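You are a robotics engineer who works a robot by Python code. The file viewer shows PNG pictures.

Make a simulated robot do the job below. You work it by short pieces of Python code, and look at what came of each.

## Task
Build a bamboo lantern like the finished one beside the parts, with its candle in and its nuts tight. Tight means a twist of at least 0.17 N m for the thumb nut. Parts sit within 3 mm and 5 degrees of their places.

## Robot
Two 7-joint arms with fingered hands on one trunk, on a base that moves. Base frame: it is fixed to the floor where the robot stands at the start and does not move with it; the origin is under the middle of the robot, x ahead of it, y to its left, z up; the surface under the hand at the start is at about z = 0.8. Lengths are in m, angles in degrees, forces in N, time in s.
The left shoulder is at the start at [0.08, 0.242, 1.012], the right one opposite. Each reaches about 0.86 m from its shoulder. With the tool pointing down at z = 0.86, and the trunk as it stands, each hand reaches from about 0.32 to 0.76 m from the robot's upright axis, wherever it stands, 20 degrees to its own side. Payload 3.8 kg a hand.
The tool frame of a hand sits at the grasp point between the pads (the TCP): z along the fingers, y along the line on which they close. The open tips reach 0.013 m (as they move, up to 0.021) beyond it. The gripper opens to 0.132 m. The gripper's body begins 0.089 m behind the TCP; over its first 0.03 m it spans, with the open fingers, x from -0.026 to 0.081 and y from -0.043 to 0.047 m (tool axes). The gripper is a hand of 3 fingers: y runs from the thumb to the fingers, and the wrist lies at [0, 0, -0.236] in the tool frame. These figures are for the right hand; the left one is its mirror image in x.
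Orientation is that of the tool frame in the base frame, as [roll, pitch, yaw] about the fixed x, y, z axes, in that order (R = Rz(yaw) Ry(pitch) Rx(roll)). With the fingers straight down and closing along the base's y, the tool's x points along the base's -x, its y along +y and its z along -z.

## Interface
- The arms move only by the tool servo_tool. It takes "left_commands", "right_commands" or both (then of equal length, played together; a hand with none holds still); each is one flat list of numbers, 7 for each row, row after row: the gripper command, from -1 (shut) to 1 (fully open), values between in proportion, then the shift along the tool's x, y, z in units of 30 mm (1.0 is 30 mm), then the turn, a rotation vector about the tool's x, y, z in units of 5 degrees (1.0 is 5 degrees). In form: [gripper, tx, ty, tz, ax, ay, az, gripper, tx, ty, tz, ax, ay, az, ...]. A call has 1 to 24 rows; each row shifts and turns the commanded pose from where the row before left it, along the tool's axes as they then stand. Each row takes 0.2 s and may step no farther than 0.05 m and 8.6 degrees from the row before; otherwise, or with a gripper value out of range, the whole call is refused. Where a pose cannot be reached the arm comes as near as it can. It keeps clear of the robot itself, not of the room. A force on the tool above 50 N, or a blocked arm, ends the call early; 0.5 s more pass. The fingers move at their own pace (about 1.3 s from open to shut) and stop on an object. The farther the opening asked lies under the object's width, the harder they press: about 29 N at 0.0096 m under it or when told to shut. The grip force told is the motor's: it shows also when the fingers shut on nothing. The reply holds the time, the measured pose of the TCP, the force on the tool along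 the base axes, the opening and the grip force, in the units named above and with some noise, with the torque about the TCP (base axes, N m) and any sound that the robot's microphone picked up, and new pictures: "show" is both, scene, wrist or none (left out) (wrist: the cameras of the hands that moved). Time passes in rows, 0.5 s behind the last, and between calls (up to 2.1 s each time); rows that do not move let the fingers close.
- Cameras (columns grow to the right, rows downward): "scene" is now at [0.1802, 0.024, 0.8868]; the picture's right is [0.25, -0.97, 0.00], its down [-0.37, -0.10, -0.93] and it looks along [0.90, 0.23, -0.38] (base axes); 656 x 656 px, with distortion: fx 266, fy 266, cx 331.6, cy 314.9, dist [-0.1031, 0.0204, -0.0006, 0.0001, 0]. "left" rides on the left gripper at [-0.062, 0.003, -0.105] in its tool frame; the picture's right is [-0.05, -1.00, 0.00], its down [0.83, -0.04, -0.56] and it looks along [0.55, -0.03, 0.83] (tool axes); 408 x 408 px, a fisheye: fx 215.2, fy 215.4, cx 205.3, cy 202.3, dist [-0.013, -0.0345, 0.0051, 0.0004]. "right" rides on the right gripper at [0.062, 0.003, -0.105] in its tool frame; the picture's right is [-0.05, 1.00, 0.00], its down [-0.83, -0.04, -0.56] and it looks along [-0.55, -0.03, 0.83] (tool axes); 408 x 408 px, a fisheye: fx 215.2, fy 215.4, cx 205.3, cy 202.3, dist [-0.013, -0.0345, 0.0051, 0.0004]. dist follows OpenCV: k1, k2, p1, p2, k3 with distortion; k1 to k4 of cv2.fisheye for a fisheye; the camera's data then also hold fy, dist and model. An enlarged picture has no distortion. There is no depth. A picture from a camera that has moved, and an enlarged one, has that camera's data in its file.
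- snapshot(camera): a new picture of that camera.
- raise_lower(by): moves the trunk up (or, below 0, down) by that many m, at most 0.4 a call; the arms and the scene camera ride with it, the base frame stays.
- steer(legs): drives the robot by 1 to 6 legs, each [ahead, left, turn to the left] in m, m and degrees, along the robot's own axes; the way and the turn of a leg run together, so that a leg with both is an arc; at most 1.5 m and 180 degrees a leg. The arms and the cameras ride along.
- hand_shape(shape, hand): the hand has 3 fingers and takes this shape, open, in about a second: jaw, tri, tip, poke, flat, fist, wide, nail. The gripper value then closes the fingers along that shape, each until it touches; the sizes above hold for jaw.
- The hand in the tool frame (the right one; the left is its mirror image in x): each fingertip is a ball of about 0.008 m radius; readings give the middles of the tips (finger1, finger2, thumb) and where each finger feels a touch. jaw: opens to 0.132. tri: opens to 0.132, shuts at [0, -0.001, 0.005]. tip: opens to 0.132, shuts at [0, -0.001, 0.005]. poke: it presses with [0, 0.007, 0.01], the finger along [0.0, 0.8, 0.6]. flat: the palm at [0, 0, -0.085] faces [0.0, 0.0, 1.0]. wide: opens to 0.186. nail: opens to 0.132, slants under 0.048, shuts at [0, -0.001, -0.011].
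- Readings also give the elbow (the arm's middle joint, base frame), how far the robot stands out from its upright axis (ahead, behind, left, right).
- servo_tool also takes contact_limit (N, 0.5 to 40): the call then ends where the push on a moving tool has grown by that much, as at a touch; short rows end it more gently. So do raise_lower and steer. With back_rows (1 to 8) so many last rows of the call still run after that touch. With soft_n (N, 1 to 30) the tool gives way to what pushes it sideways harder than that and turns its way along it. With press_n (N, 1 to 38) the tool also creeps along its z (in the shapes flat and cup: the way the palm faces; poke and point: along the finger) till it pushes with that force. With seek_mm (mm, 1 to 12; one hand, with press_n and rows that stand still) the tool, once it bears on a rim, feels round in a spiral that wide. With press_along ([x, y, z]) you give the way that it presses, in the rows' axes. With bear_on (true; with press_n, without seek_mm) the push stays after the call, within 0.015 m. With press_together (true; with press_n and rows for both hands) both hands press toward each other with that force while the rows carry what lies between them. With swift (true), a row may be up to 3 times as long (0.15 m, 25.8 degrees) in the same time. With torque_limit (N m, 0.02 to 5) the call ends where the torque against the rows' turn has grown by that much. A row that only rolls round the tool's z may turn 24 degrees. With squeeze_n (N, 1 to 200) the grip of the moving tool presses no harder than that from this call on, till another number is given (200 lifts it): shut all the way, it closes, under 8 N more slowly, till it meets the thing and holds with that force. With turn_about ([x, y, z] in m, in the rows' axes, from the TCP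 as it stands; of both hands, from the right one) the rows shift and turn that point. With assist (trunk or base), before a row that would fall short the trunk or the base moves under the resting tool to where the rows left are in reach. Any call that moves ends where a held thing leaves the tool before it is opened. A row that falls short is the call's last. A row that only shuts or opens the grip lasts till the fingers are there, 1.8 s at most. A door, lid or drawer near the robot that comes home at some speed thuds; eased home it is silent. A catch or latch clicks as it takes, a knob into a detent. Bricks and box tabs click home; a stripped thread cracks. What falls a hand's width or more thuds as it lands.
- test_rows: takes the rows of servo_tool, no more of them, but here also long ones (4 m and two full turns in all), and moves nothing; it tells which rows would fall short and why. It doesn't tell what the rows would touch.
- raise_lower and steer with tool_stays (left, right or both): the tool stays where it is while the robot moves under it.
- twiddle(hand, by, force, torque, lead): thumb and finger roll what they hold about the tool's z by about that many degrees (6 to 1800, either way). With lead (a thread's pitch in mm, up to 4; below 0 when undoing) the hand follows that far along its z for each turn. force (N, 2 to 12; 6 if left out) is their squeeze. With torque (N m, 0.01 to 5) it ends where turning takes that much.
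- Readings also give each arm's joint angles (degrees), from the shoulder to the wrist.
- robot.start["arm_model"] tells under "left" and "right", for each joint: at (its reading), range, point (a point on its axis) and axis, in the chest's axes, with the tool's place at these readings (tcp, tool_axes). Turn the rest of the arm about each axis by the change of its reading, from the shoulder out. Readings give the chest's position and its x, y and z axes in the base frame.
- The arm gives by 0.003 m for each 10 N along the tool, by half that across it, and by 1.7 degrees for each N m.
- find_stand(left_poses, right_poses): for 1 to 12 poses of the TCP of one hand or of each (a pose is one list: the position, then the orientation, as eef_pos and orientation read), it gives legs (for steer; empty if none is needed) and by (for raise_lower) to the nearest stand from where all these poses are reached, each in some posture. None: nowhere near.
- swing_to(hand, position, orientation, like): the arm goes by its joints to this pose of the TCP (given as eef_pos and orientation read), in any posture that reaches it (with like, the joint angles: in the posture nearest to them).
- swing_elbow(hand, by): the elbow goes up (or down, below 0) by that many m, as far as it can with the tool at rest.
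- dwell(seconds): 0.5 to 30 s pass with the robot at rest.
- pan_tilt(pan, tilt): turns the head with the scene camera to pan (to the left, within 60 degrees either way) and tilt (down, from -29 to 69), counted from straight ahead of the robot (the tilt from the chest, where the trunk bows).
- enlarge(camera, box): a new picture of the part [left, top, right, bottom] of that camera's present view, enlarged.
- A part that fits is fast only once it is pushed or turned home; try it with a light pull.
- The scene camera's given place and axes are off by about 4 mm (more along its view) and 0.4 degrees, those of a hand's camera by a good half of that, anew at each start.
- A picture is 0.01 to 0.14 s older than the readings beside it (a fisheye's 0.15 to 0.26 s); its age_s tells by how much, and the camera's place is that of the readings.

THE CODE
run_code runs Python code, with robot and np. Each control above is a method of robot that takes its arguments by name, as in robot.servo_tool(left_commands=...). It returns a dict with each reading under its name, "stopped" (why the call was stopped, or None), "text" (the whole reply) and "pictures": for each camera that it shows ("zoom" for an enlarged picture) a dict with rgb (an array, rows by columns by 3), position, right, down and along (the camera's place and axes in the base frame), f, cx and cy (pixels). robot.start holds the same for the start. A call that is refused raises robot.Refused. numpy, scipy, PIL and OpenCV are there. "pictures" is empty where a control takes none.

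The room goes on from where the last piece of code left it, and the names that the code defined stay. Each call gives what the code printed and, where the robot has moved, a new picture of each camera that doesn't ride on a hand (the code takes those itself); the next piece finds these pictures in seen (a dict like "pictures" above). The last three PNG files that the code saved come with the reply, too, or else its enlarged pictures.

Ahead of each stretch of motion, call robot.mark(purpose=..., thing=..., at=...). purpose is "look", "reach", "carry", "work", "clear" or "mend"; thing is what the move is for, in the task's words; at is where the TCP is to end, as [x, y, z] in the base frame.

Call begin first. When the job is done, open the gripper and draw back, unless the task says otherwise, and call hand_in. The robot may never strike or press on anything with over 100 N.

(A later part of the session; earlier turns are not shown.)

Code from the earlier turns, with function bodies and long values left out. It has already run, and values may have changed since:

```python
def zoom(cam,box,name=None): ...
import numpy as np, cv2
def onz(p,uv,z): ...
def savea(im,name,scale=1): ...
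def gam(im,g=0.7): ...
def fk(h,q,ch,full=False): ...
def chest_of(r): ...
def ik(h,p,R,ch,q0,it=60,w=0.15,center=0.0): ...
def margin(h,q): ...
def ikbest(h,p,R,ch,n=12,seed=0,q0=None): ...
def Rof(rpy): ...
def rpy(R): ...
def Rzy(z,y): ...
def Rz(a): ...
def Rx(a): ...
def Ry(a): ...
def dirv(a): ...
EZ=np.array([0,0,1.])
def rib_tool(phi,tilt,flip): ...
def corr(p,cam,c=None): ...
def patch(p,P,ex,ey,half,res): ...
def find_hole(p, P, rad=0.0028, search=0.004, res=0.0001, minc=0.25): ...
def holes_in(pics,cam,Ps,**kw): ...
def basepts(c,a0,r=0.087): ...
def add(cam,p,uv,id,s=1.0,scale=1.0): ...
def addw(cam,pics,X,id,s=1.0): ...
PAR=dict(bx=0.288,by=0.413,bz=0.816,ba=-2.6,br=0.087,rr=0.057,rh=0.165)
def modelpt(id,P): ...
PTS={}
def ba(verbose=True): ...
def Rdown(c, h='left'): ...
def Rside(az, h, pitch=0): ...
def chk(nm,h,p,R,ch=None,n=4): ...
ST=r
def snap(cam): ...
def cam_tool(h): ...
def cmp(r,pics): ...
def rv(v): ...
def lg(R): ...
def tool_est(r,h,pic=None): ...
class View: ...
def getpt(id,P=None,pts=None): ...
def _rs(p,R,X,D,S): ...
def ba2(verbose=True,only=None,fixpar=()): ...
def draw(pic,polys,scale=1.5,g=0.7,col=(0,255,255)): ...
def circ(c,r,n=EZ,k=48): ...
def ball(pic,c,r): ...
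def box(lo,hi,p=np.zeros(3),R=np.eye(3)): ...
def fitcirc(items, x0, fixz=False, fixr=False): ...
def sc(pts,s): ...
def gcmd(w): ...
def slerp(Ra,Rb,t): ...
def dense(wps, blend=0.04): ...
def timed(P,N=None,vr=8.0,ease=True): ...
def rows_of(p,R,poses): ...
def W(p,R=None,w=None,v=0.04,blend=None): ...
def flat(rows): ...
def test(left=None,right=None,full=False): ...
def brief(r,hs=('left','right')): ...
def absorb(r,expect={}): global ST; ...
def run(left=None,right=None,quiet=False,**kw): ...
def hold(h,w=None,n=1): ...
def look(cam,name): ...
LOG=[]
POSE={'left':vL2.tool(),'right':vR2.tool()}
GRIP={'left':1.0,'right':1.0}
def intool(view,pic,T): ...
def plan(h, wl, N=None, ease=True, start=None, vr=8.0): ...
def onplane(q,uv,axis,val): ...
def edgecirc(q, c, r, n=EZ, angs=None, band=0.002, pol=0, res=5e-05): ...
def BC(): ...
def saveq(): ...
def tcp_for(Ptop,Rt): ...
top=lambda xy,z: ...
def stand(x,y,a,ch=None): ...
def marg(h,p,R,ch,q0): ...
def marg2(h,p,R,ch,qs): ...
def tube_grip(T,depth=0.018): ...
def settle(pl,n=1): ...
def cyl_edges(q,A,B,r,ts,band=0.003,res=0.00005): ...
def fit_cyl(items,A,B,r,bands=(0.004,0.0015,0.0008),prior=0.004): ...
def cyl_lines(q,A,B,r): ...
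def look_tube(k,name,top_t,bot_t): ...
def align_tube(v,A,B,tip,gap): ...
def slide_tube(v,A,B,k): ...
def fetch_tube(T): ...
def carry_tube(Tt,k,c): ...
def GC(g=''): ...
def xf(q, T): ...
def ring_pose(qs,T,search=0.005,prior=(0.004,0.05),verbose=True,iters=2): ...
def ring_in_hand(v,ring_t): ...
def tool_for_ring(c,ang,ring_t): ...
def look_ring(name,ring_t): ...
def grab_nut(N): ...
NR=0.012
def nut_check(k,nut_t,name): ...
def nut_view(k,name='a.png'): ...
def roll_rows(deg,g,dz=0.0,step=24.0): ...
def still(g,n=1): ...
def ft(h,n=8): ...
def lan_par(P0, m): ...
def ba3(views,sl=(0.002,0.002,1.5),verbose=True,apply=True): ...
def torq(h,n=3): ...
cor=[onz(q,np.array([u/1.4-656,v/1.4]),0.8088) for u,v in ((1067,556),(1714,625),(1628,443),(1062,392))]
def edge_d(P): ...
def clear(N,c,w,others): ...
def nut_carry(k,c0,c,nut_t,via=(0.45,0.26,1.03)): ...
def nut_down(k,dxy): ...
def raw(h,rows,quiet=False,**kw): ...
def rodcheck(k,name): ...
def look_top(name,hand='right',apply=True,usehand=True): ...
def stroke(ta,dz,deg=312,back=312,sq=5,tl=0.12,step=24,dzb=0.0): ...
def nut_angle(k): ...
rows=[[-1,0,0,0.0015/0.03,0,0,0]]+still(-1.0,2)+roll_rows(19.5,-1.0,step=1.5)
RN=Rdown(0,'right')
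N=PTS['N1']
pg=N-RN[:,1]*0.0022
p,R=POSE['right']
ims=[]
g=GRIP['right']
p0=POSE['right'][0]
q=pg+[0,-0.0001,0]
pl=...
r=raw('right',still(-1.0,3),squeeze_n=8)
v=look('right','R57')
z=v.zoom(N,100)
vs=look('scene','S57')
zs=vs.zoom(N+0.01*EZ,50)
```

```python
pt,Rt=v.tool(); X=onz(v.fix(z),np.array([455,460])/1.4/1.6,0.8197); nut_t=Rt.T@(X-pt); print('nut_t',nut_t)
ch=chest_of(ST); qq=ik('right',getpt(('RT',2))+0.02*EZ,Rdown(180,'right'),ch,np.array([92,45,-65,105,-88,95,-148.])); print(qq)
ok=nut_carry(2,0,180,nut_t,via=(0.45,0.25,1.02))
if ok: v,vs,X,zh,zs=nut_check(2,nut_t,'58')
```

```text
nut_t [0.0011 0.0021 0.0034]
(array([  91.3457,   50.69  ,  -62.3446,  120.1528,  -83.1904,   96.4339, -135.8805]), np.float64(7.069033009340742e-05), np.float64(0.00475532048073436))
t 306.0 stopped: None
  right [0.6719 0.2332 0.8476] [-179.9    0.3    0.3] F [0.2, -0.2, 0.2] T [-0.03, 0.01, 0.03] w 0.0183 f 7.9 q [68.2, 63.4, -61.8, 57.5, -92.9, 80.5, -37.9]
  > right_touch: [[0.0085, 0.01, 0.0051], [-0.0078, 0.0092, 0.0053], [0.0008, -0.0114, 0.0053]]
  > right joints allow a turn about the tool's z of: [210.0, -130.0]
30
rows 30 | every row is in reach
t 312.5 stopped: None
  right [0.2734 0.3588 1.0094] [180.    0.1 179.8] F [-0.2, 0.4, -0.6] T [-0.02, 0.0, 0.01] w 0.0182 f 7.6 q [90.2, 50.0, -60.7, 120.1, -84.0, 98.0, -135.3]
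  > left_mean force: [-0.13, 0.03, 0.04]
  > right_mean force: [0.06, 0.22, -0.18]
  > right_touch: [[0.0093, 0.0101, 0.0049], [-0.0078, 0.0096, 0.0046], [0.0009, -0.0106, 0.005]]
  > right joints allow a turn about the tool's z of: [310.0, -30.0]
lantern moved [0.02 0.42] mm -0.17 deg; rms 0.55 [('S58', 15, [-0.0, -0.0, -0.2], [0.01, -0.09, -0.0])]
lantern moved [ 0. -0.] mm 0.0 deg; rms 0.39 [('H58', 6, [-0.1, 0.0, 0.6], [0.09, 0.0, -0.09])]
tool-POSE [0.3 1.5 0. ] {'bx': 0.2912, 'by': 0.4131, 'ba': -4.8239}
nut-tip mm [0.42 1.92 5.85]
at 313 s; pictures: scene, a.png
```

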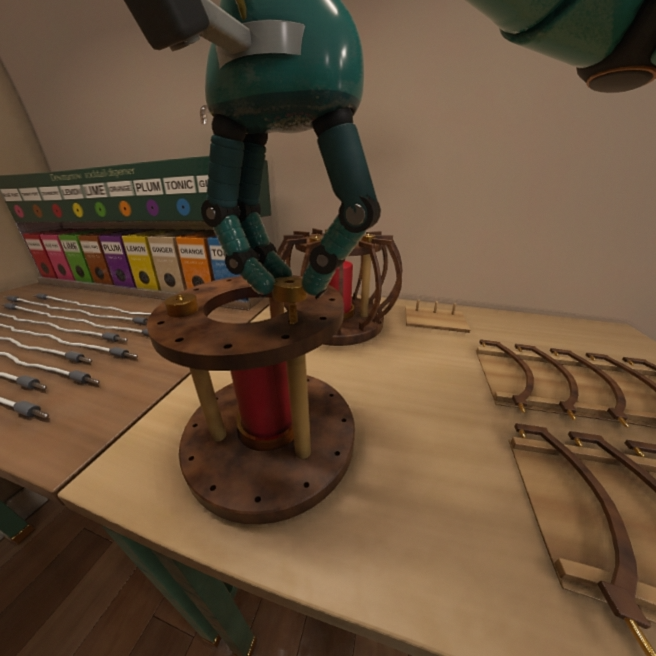

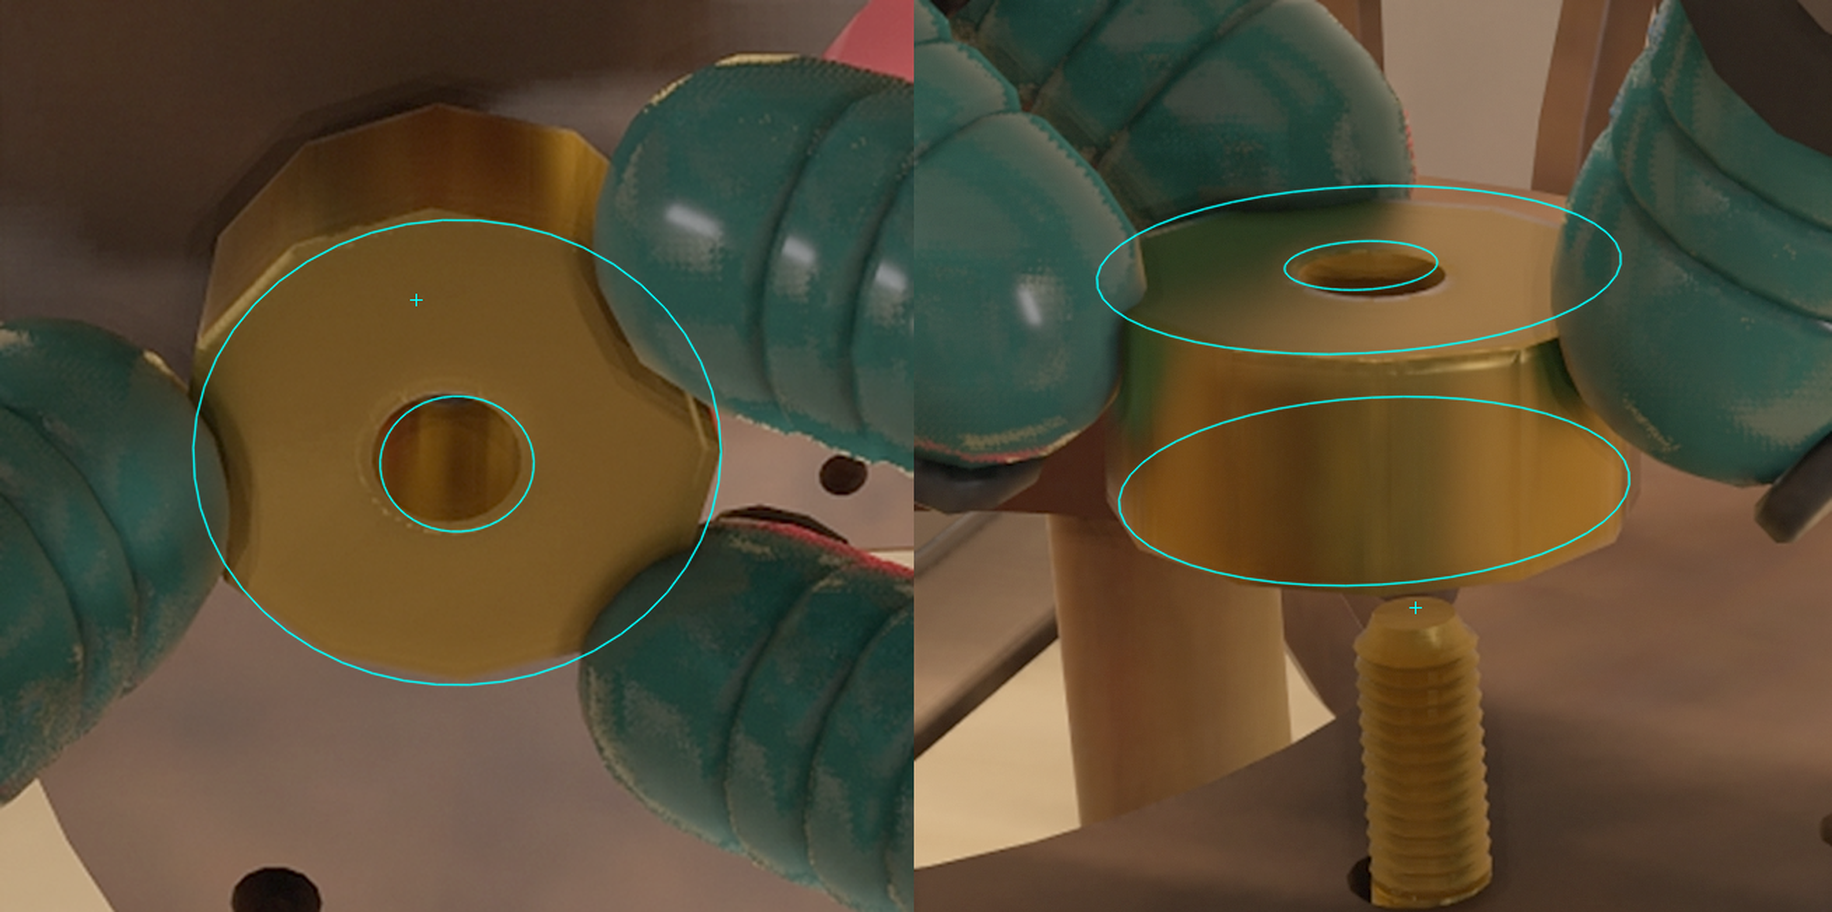

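```python
r=nut_down(2,(-0.0002,-0.0016))
pt,Rt,d=rodcheck(2,'59')
```

```text
t 314.0 stopped: stopped in row 5 (right hand): the held thing left the tool; the commanded pose is now the measured one
  right [0.2736 0.3597 1.0017] [179.6   0.2 179.5] F [1.5, 1.4, 0.9] T [0.03, 0.0, 0.0] w 0.0126 f 8.1 q [89.1, 50.2, -61.1, 120.8, -85.4, 97.2, -135.1]
  > right_touch: [[0.0077, 0.0098, 0.012], [-0.007, 0.0076, 0.0131], -]
  > right joints allow a turn about the tool's z of: [310.0, -30.0]
  > stopped in row 5 (right hand): the held thing left the tool; the commanded pose is now the measured one
lantern moved [-0.05  0.03] mm 0.0 deg; rms 0.58 [('S59', 15, [0.0, -0.0, -0.2], [0.02, -0.09, -0.0])]
lantern moved [-0.  0.] mm 0.0 deg; rms 0.30 [('H59', 5, [0.1, -0.4, -0.8], [0.05, 0.01, -0.06])]
tool-POSE [ 0.2 -0.1 -1.4] {'bx': 0.2912, 'by': 0.4131, 'ba': -4.8228}
[0.2738 0.3596 1.0003] rod in tool mm [ 1.63  0.72 11.1 ] world [ -1.59   0.82 -11.1 ] [179.5861   0.1558 179.4613]
at 314 s; pictures: scene, a.png
```

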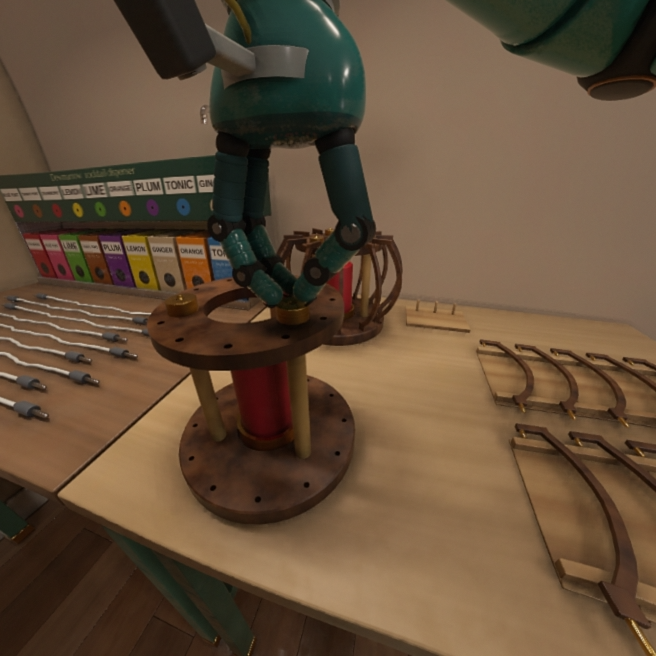

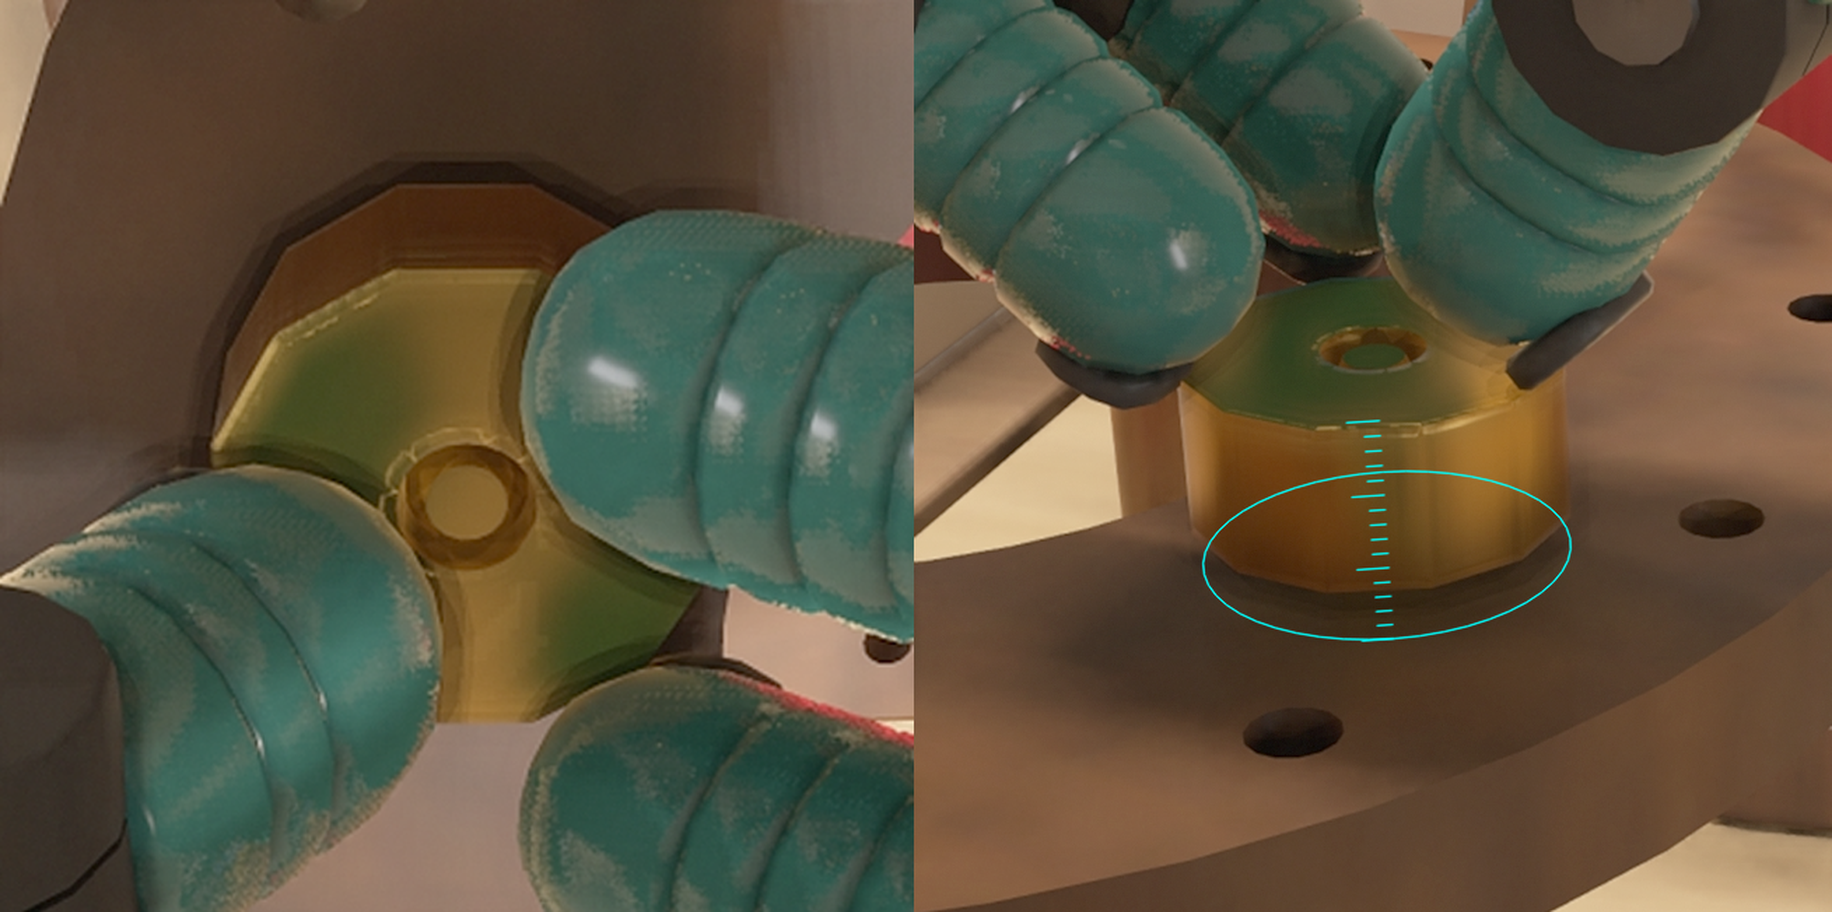

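```python
robot.mark(purpose='mend',thing='thumb nut',at=[0.272,0.36,0.9915])
g=gcmd(0.030); r=raw('right',still(g,1),quiet=True)
p,R=POSE['right']; R2=Rdown(180+22,'right'); rod=getpt(('RT',2)); pe=np.array([rod[0],rod[1],0.9916])-R2@np.array([0,0.002,0])
r=run(right=settle(plan('right',[W(pe,R2,v=0.004)]),3))
pt,Rt,d=rodcheck(2,'60')
```

```text
t 316.6 stopped: None
  right [0.2731 0.3588 0.9914] [-180.     0.1 -157.9] F [0.2, -0.3, 0.2] T [0.01, 0.01, -0.02] w 0.0298 f 0.1 q [87.6, 49.7, -61.3, 121.2, -86.8, 97.3, -157.5]
  > left_mean force: [-0.02, -0.25, 0.1]
  > right_mean force: [-0.15, 0.04, -0.13]
  > right joints allow a turn about the tool's z of: [330.0, -10.0]
lantern moved [ 0.03 -0.09] mm 0.0 deg; rms 0.52 [('S60', 14, [-0.0, 0.0, -0.2], [0.0, -0.08, 0.0])]
lantern moved [0. 0.] mm -0.0 deg; rms 0.46 [('H60', 6, [-0.3, -0.8, -0.3], [0.08, -0.01, 0.01])]
tool-POSE [ 0.1 -1.3 -1.2] {'bx': 0.2912, 'by': 0.4131, 'ba': -4.8191}
[0.2732 0.3575 0.9902] rod in tool mm [-0.19  3.01  1.05] world [-0.95  2.86 -1.04] [ 179.9577    0.2858 -157.9052]
at 317 s; pictures: scene, a.png
```

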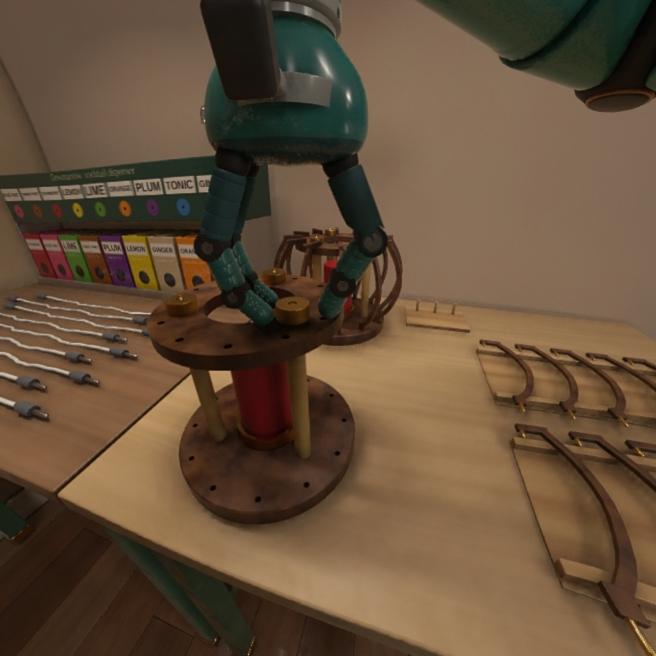

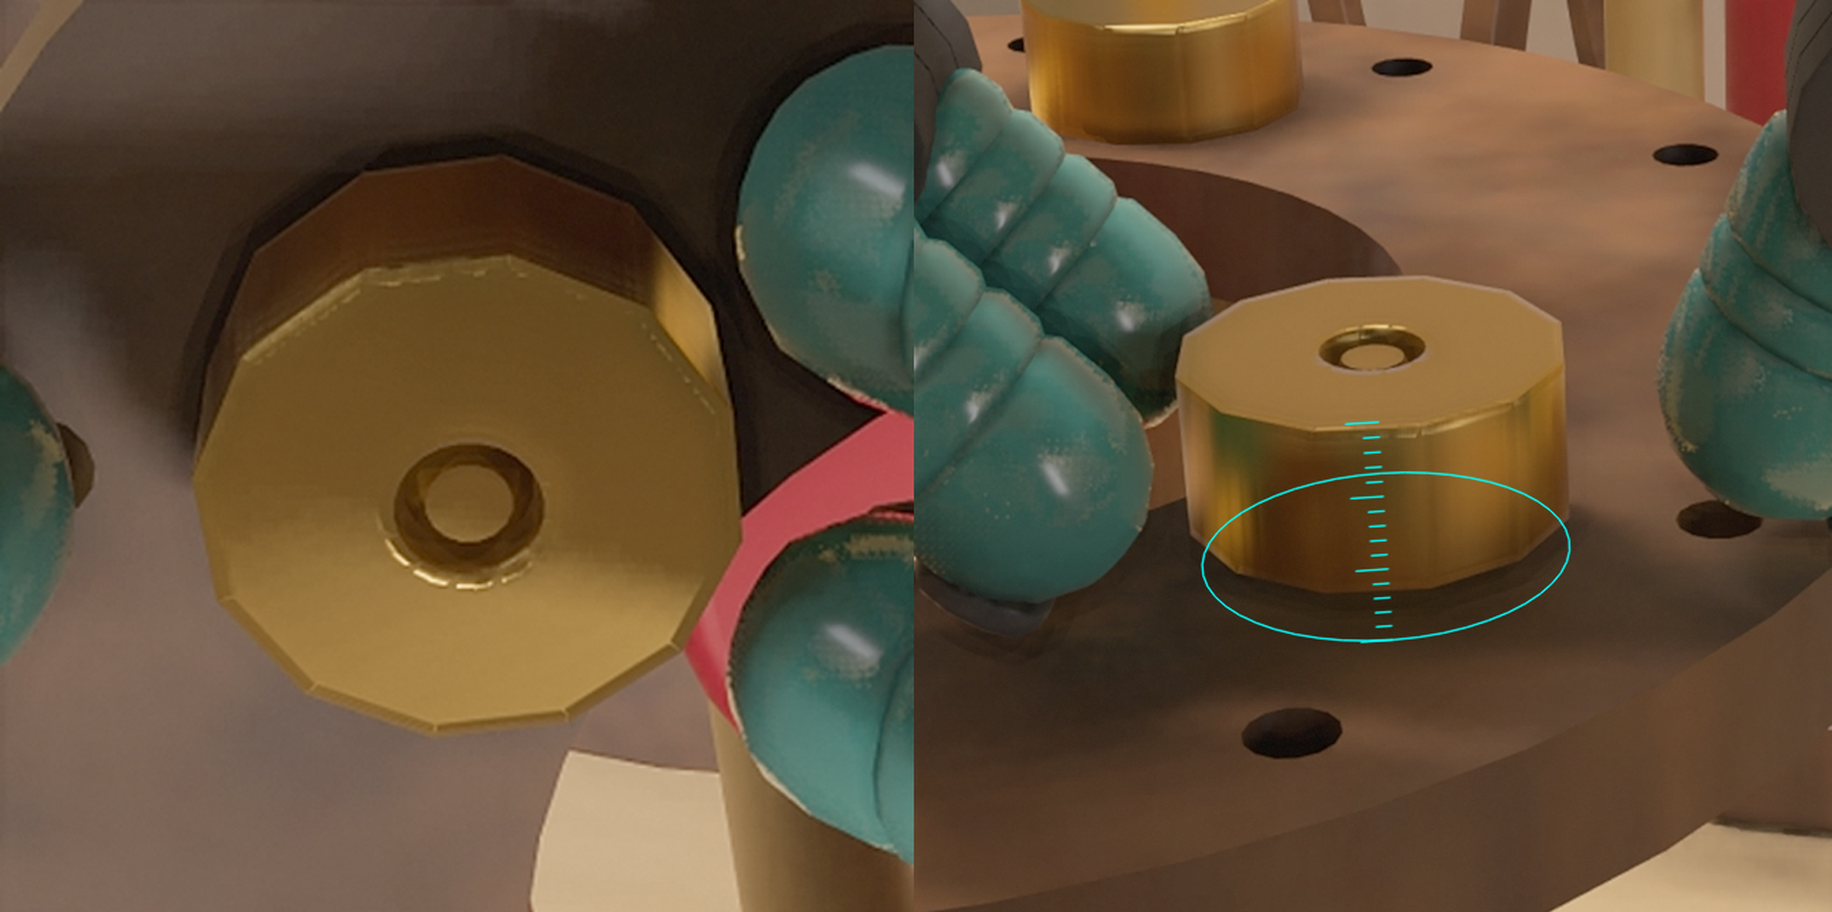

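```python
robot.mark(purpose='work',thing='thumb nut',at=[0.272,0.36,0.989])
g=GRIP['right']; ta=[-0.0001,0.002,0]
r=raw('right',[[g,0,0.0012/0.03,-0.0004/0.03,0,0,0]]+still(-1.0,1)+roll_rows(322,-1.0,dz=0.0011),squeeze_n=5,torque_limit=0.15,turn_about=ta)
pt,Rt,d=rodcheck(2,'61')
```

```text
t 320.7 stopped: None
  right [0.274  0.3606 0.9908] [-179.9    0.  -120. ] F [1.7, -1.4, 1.1] T [-0.04, -0.03, 0.03] w 0.0145 f 4.7 q [93.9, 52.1, -69.1, 120.7, -83.9, 90.7, 163.6]
  > right_touch: [[0.008, 0.0124, 0.0058], [-0.0083, 0.0109, 0.0047], [0.0018, -0.0099, 0.0053]]
  > right joints allow a turn about the tool's z of: [10.0, -330.0]
lantern moved [-0.03  0.14] mm -0.01 deg; rms 0.59 [('S61', 15, [0.0, -0.0, -0.3], [0.02, -0.09, -0.0])]
tool-POSE [ 0.6 -0.5 -0.8] {'bx': 0.2912, 'by': 0.4132, 'ba': -4.8285}
[0.2746 0.3601 0.99  ] rod in tool mm [0.79 2.29 0.83] world [-2.37  0.46 -0.84] [-179.9128   -0.0068 -120.0654]
at 321 s; pictures: scene, a.png
```

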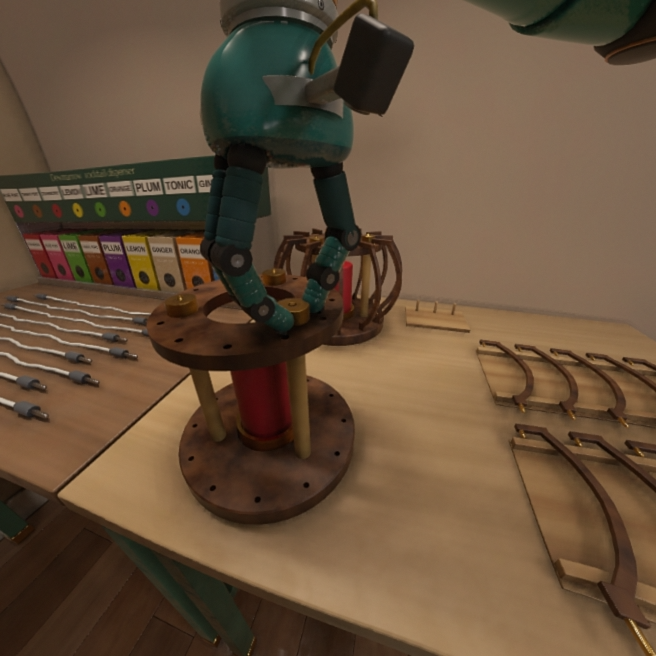

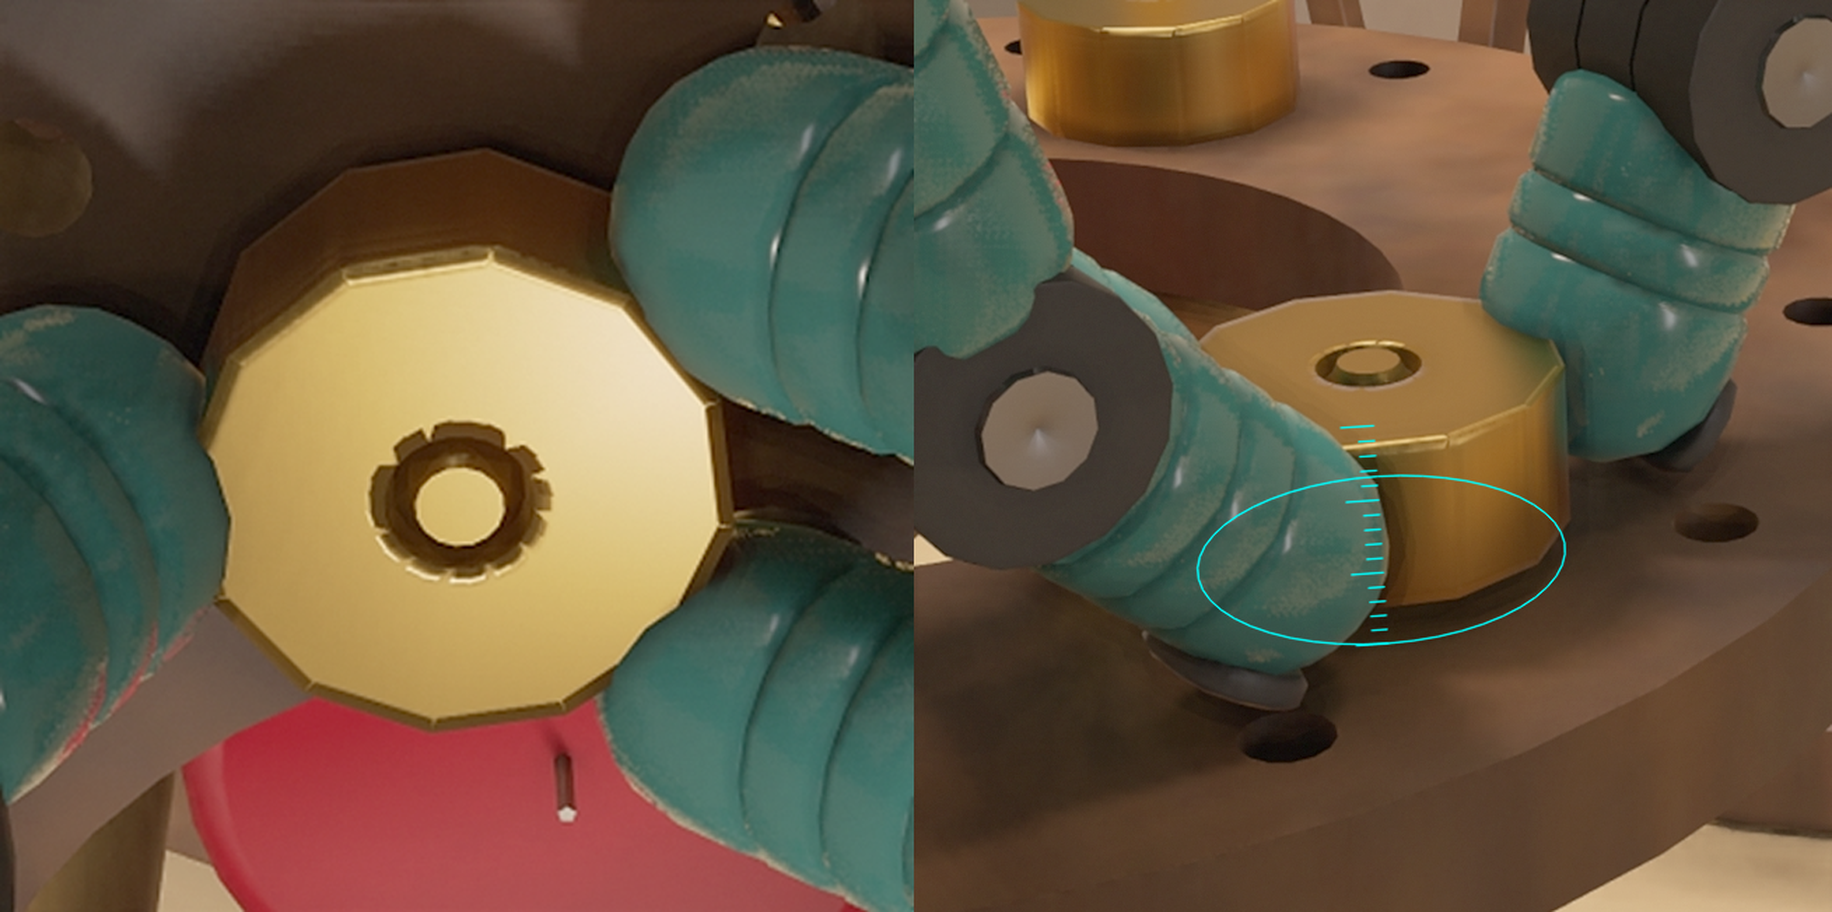

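```python
ta=[0.0001,0.0021,0]
for i,(dz,dzb) in enumerate(((0.0008,-0.0004),(0.0008,-0.0004),(0.0006,-0.0004))):
    r=stroke(ta,dz,deg=322,back=322,dzb=dzb)
    if r['stopped'] or np.linalg.norm(r['right_ft_force'])>6: break
print(i); pt,Rt,d=rodcheck(2,'62')
```

```text
t 329.1 stopped: None
  right [0.2739 0.3603 0.9896] [ 179.9    0.  -120.1] F [-0.2, -0.4, -0.5] T [-0.02, -0.02, 0.02] w 0.0111 f 5.3 q [93.5, 52.0, -68.7, 120.9, -84.2, 90.9, 164.0]
  > right_touch: [[0.0081, 0.0109, 0.0088], [-0.0086, 0.0101, 0.0052], [0.0018, -0.0094, 0.0041]]
  > right joints allow a turn about the tool's z of: [10.0, -330.0]
t 338.2 stopped: None
  right [0.2734 0.3597 0.9885] [-179.8   -0.1 -119.8] F [2.6, -3.3, 17.1] T [-0.13, -0.21, -0.06] w 0.0122 f 3.2 q [92.9, 51.5, -68.5, 120.6, -84.5, 91.4, 163.5]
  > right joints allow a turn about the tool's z of: [10.0, -330.0]
1
lantern moved [ 0.08 -0.45] mm -0.06 deg; rms 1.60 [('S62', 14, [-0.0, 0.0, -0.2], [-0.11, -0.17, 0.0])]
lantern moved [-0. -0.] mm 0.0 deg; rms 0.50 [('H62', 3, [0.8, 0.3, 0.1], [0.08, 0.05, -0.08])]
tool-POSE [ 0.5 -0.7 -0.7] {'bx': 0.2913, 'by': 0.4127, 'ba': -4.885}
[0.2739 0.359  0.9878] rod in tool mm [-0.15  1.95 -1.36] world [-1.62  1.1   1.35] [-179.8431   -0.0779 -119.8224]
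at 338 s; pictures: scene, a.png
```

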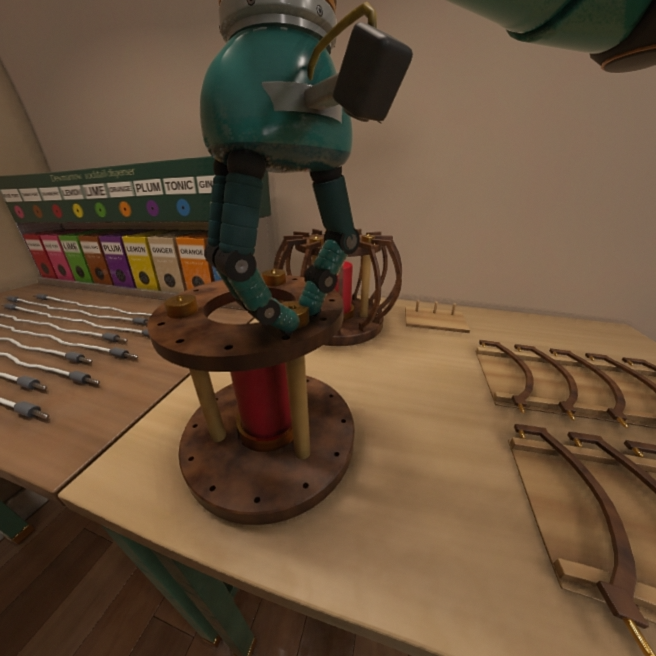

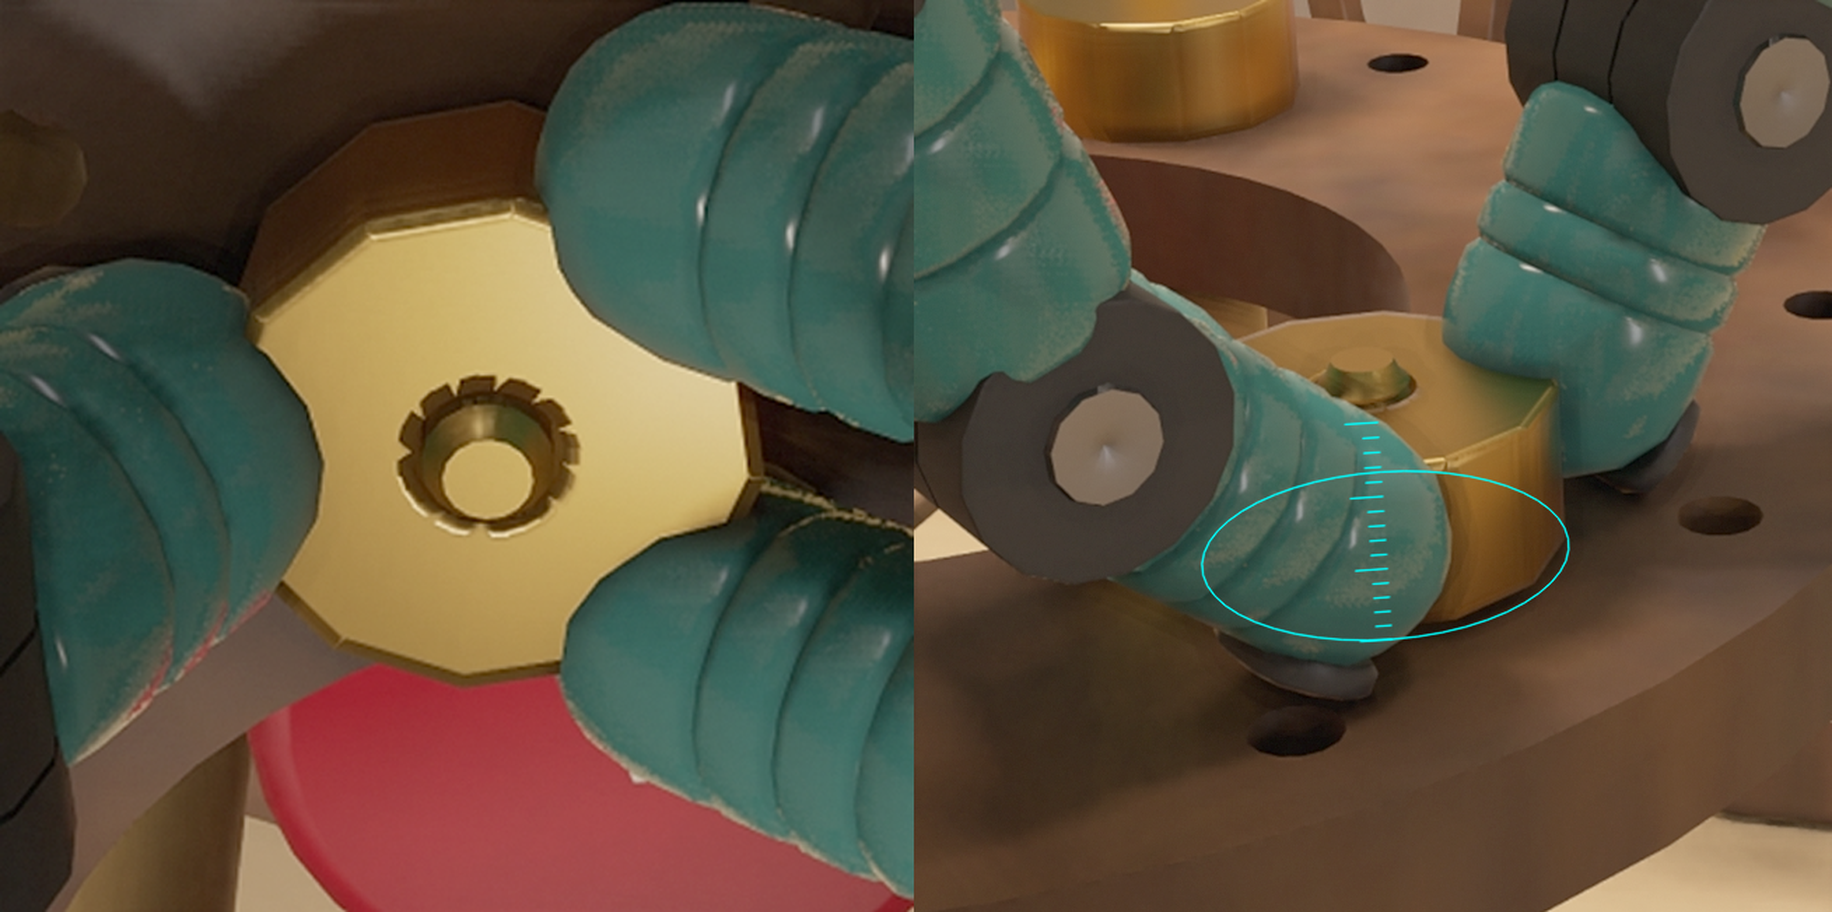

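```python
r=stroke(ta,0.0005,deg=322,back=322,dzb=-0.0013)
pt,Rt,d=rodcheck(2,'63')
```

```text
t 346.5 stopped: stopped in row 15 (right hand): the held thing left the tool; the commanded pose is now the measured one
  right [0.2751 0.3604 0.9896] [-179.6   -0.2  -96.3] F [-0.1, 2.3, 1.5] T [-0.03, 0.05, 0.02] w 0.0 f 5.1 q [92.4, 51.3, -67.9, 120.3, -84.8, 92.0, 139.9]
  > right_touch: [[0.012, 0.0029, 0.0021], -, -]
  > right joints allow a turn about the tool's z of: [30.0, -310.0]
  > stopped in row 15 (right hand): the held thing left the tool; the commanded pose is now the measured one
lantern moved [0. 0.] mm 0.0 deg; rms 0.00 [('S63', 0, [0.0, 0.0, 0.0], [0.0, 0.0, 0.0])]
tool-POSE [-0.1  0.2 -0.4] {'bx': 0.2913, 'by': 0.4127, 'ba': -4.885}
[0.275  0.3606 0.9892] rod in tool mm [0.82 2.66 0.02] world [-2.74 -0.53 -0.04] [-179.6261   -0.245   -96.2232]
at 346 s; pictures: scene, a.png
```

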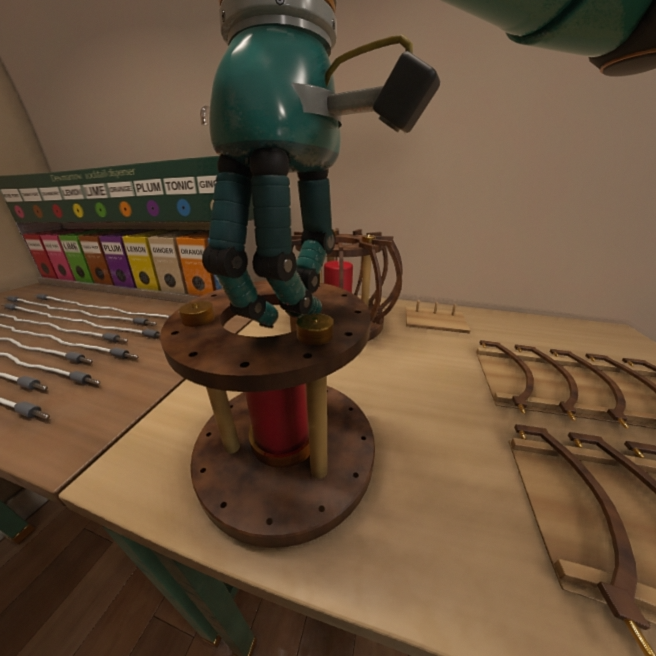

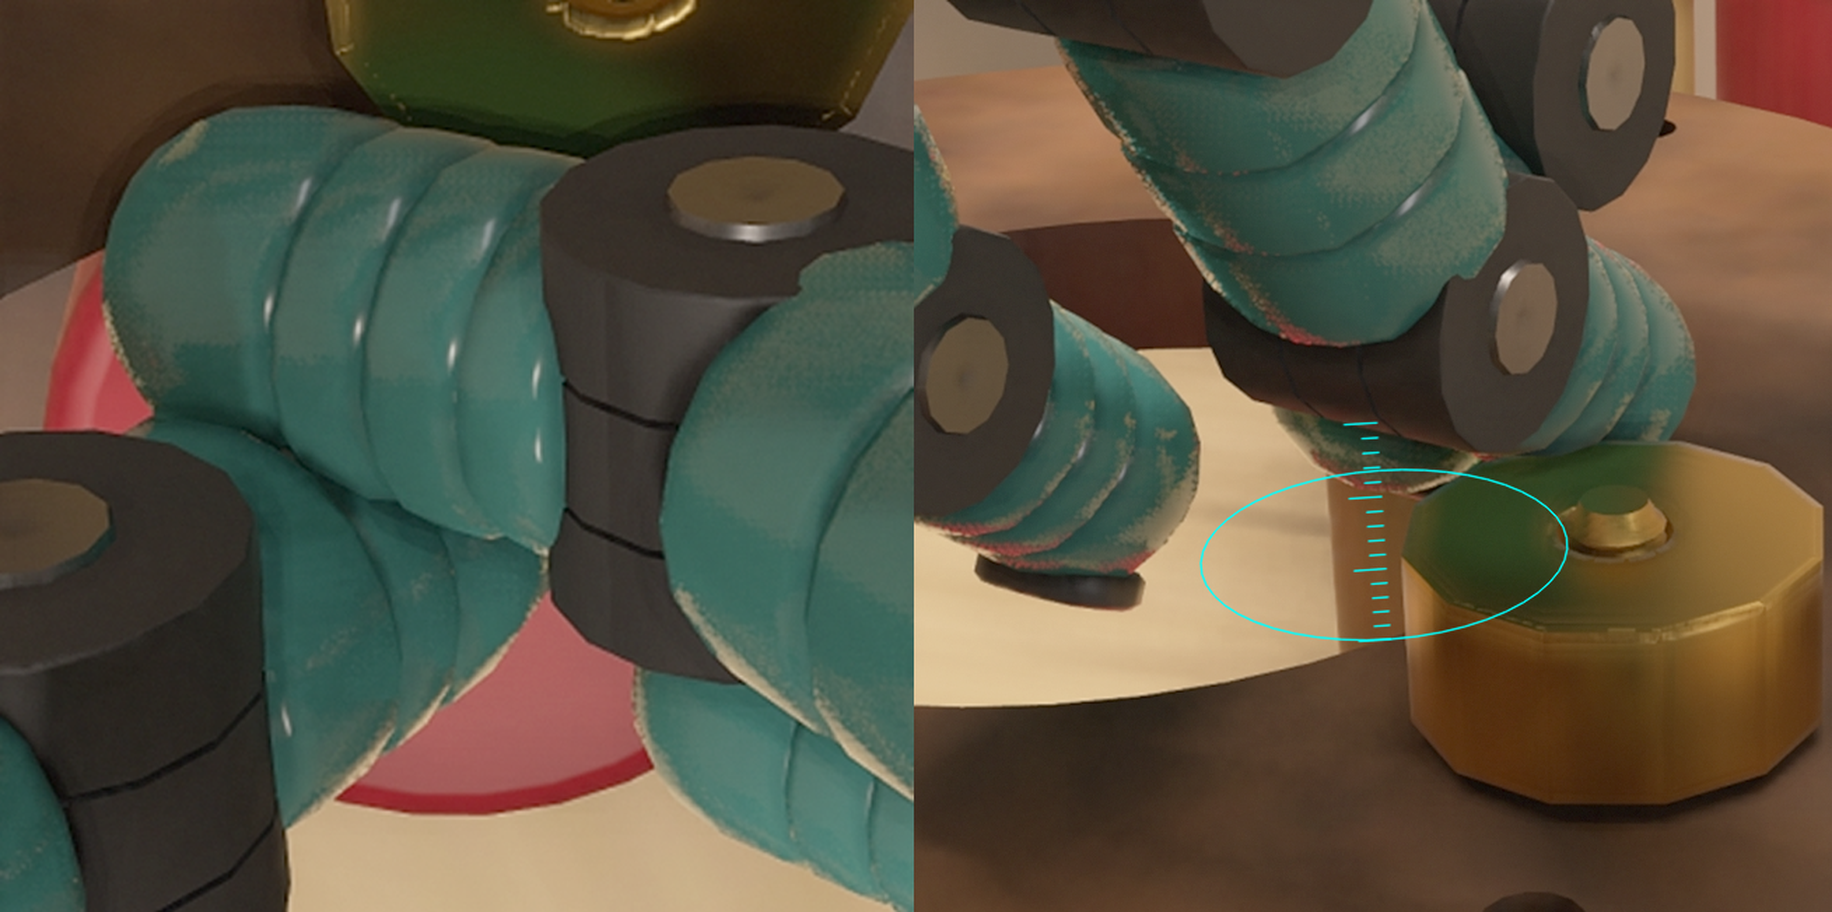

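```python
print([ (l['right_ft_force'],l['right_torque'],l.get('right_touch'),l['right_eef_pos'],l['right_gripper_width']) for l in LOG[-3:]])
print([l for l in LOG[-2]['text'].split('\n') if 'sound' in l or 'heard' in l],[l for l in LOG[-1]['text'].split('\n') if 'sound' in l or 'heard' in l])
vs=look('scene','tmp2'); z=zoom('scene',[140,270,400,560]) ; q=vs.fix(z); savea(gam(z['rgb']),'a.png',1.6); print(z['rgb'].shape)
z2=vs.zoom(BC()+0.02*EZ+[-0.01,-0.02,0],130); savea(gam(z2['rgb']),'b.png',1.4)
```

```text
[([2.6, -3.3, 17.1], [-0.13, -0.21, -0.06], None, [0.2733, 0.3583, 0.9886], 0.0122), ([1.3, 2.0, 4.5], [0.14, 0.01, -0.13], None, [0.2721, 0.3596, 0.9886], 0.0306), ([-0.1, 2.3, 1.5], [-0.03, 0.05, 0.02], [[0.012, 0.0029, 0.0021], None, None], [0.275, 0.3595, 0.9892], 0.0)]
[] []
(656, 656, 3)
at 346 s; pictures: a.png, b.png
```

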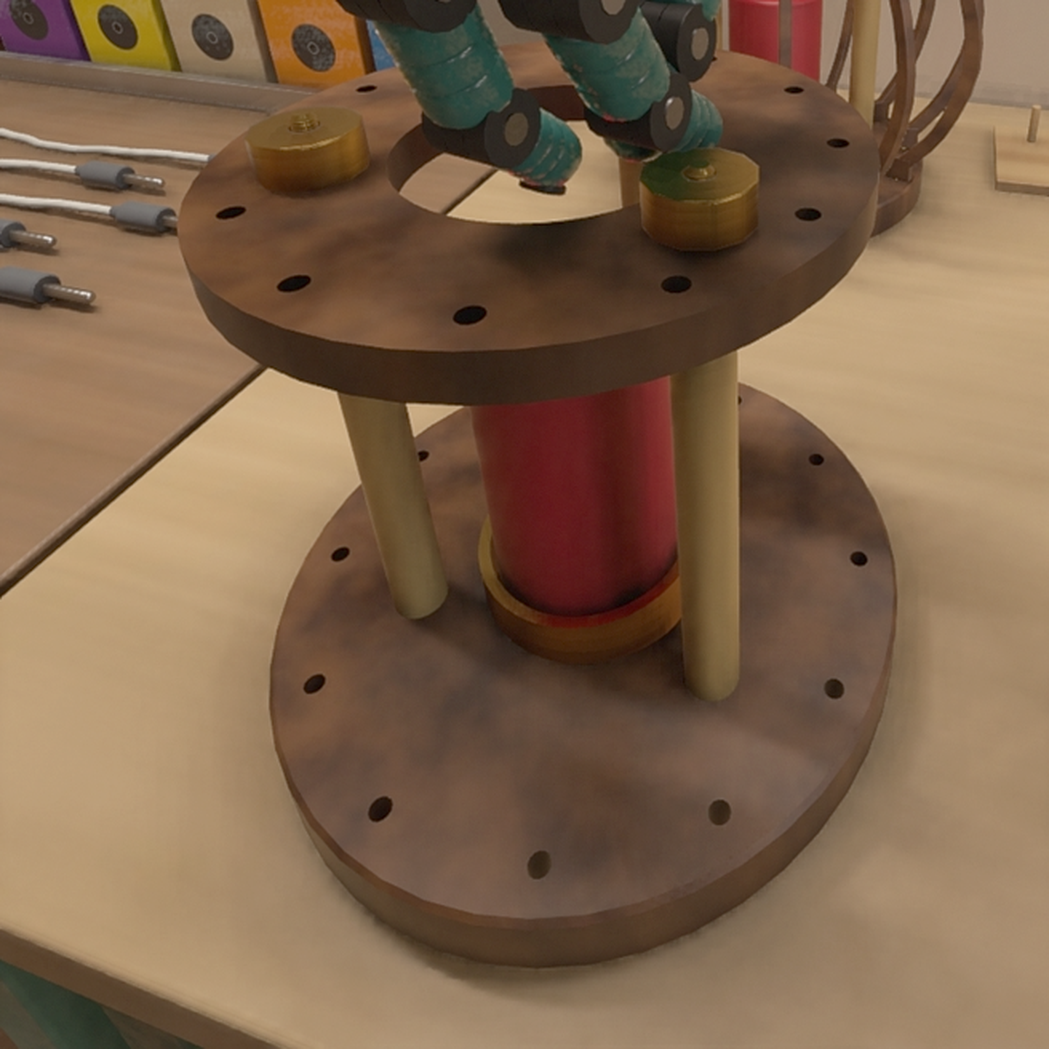

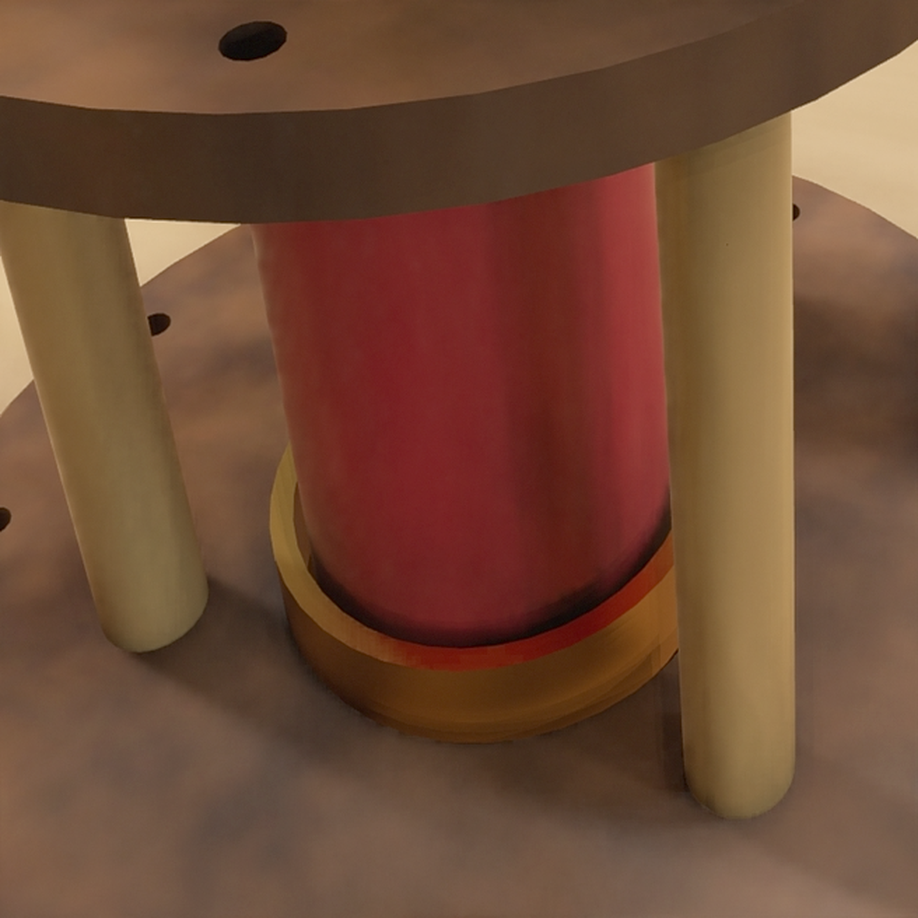

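```python
pts=[onz(q,np.array(u)/1.6,PAR['bz']) for u in ((340,554),(314,684),(380,809),(539,864),(719,812),(834,688),(859,558),(816,459))]
pts=np.array(pts); A=np.c_[2*pts[:,:2],np.ones(len(pts))]; s=np.linalg.lstsq(A,(pts[:,:2]**2).sum(1),rcond=None)[0]; c=s[:2]; print(c,np.sqrt(s[2]+c@c))
az=np.degrees(np.arctan2(pts[:,1]-c[1],pts[:,0]-c[0]))%360; print(az.round(1))
nC=onz(q,np.array([700,170])/1.6,0.9891); nB=onz(q,np.array([303,118])/1.6,0.9891); print(np.degrees(np.arctan2(*(nC[:2]-c)[::-1]))%360,np.degrees(np.arctan2(*(nB[:2]-c)[::-1]))%360)
ba_new=np.mean(az-30*np.round((az-az[0])/30))-30*round((az[0]-PAR['ba'])/30); print(ba_new)
```

```text
[0.2822 0.3885] 0.08612166266044814
[110.6 140.7 170.7 200.6 230.6 260.7 290.7 320.6]
243.88371808369087 129.91168860912074
-9.354110421220327
at 346 s; pictures: none, as the robot has not moved
```

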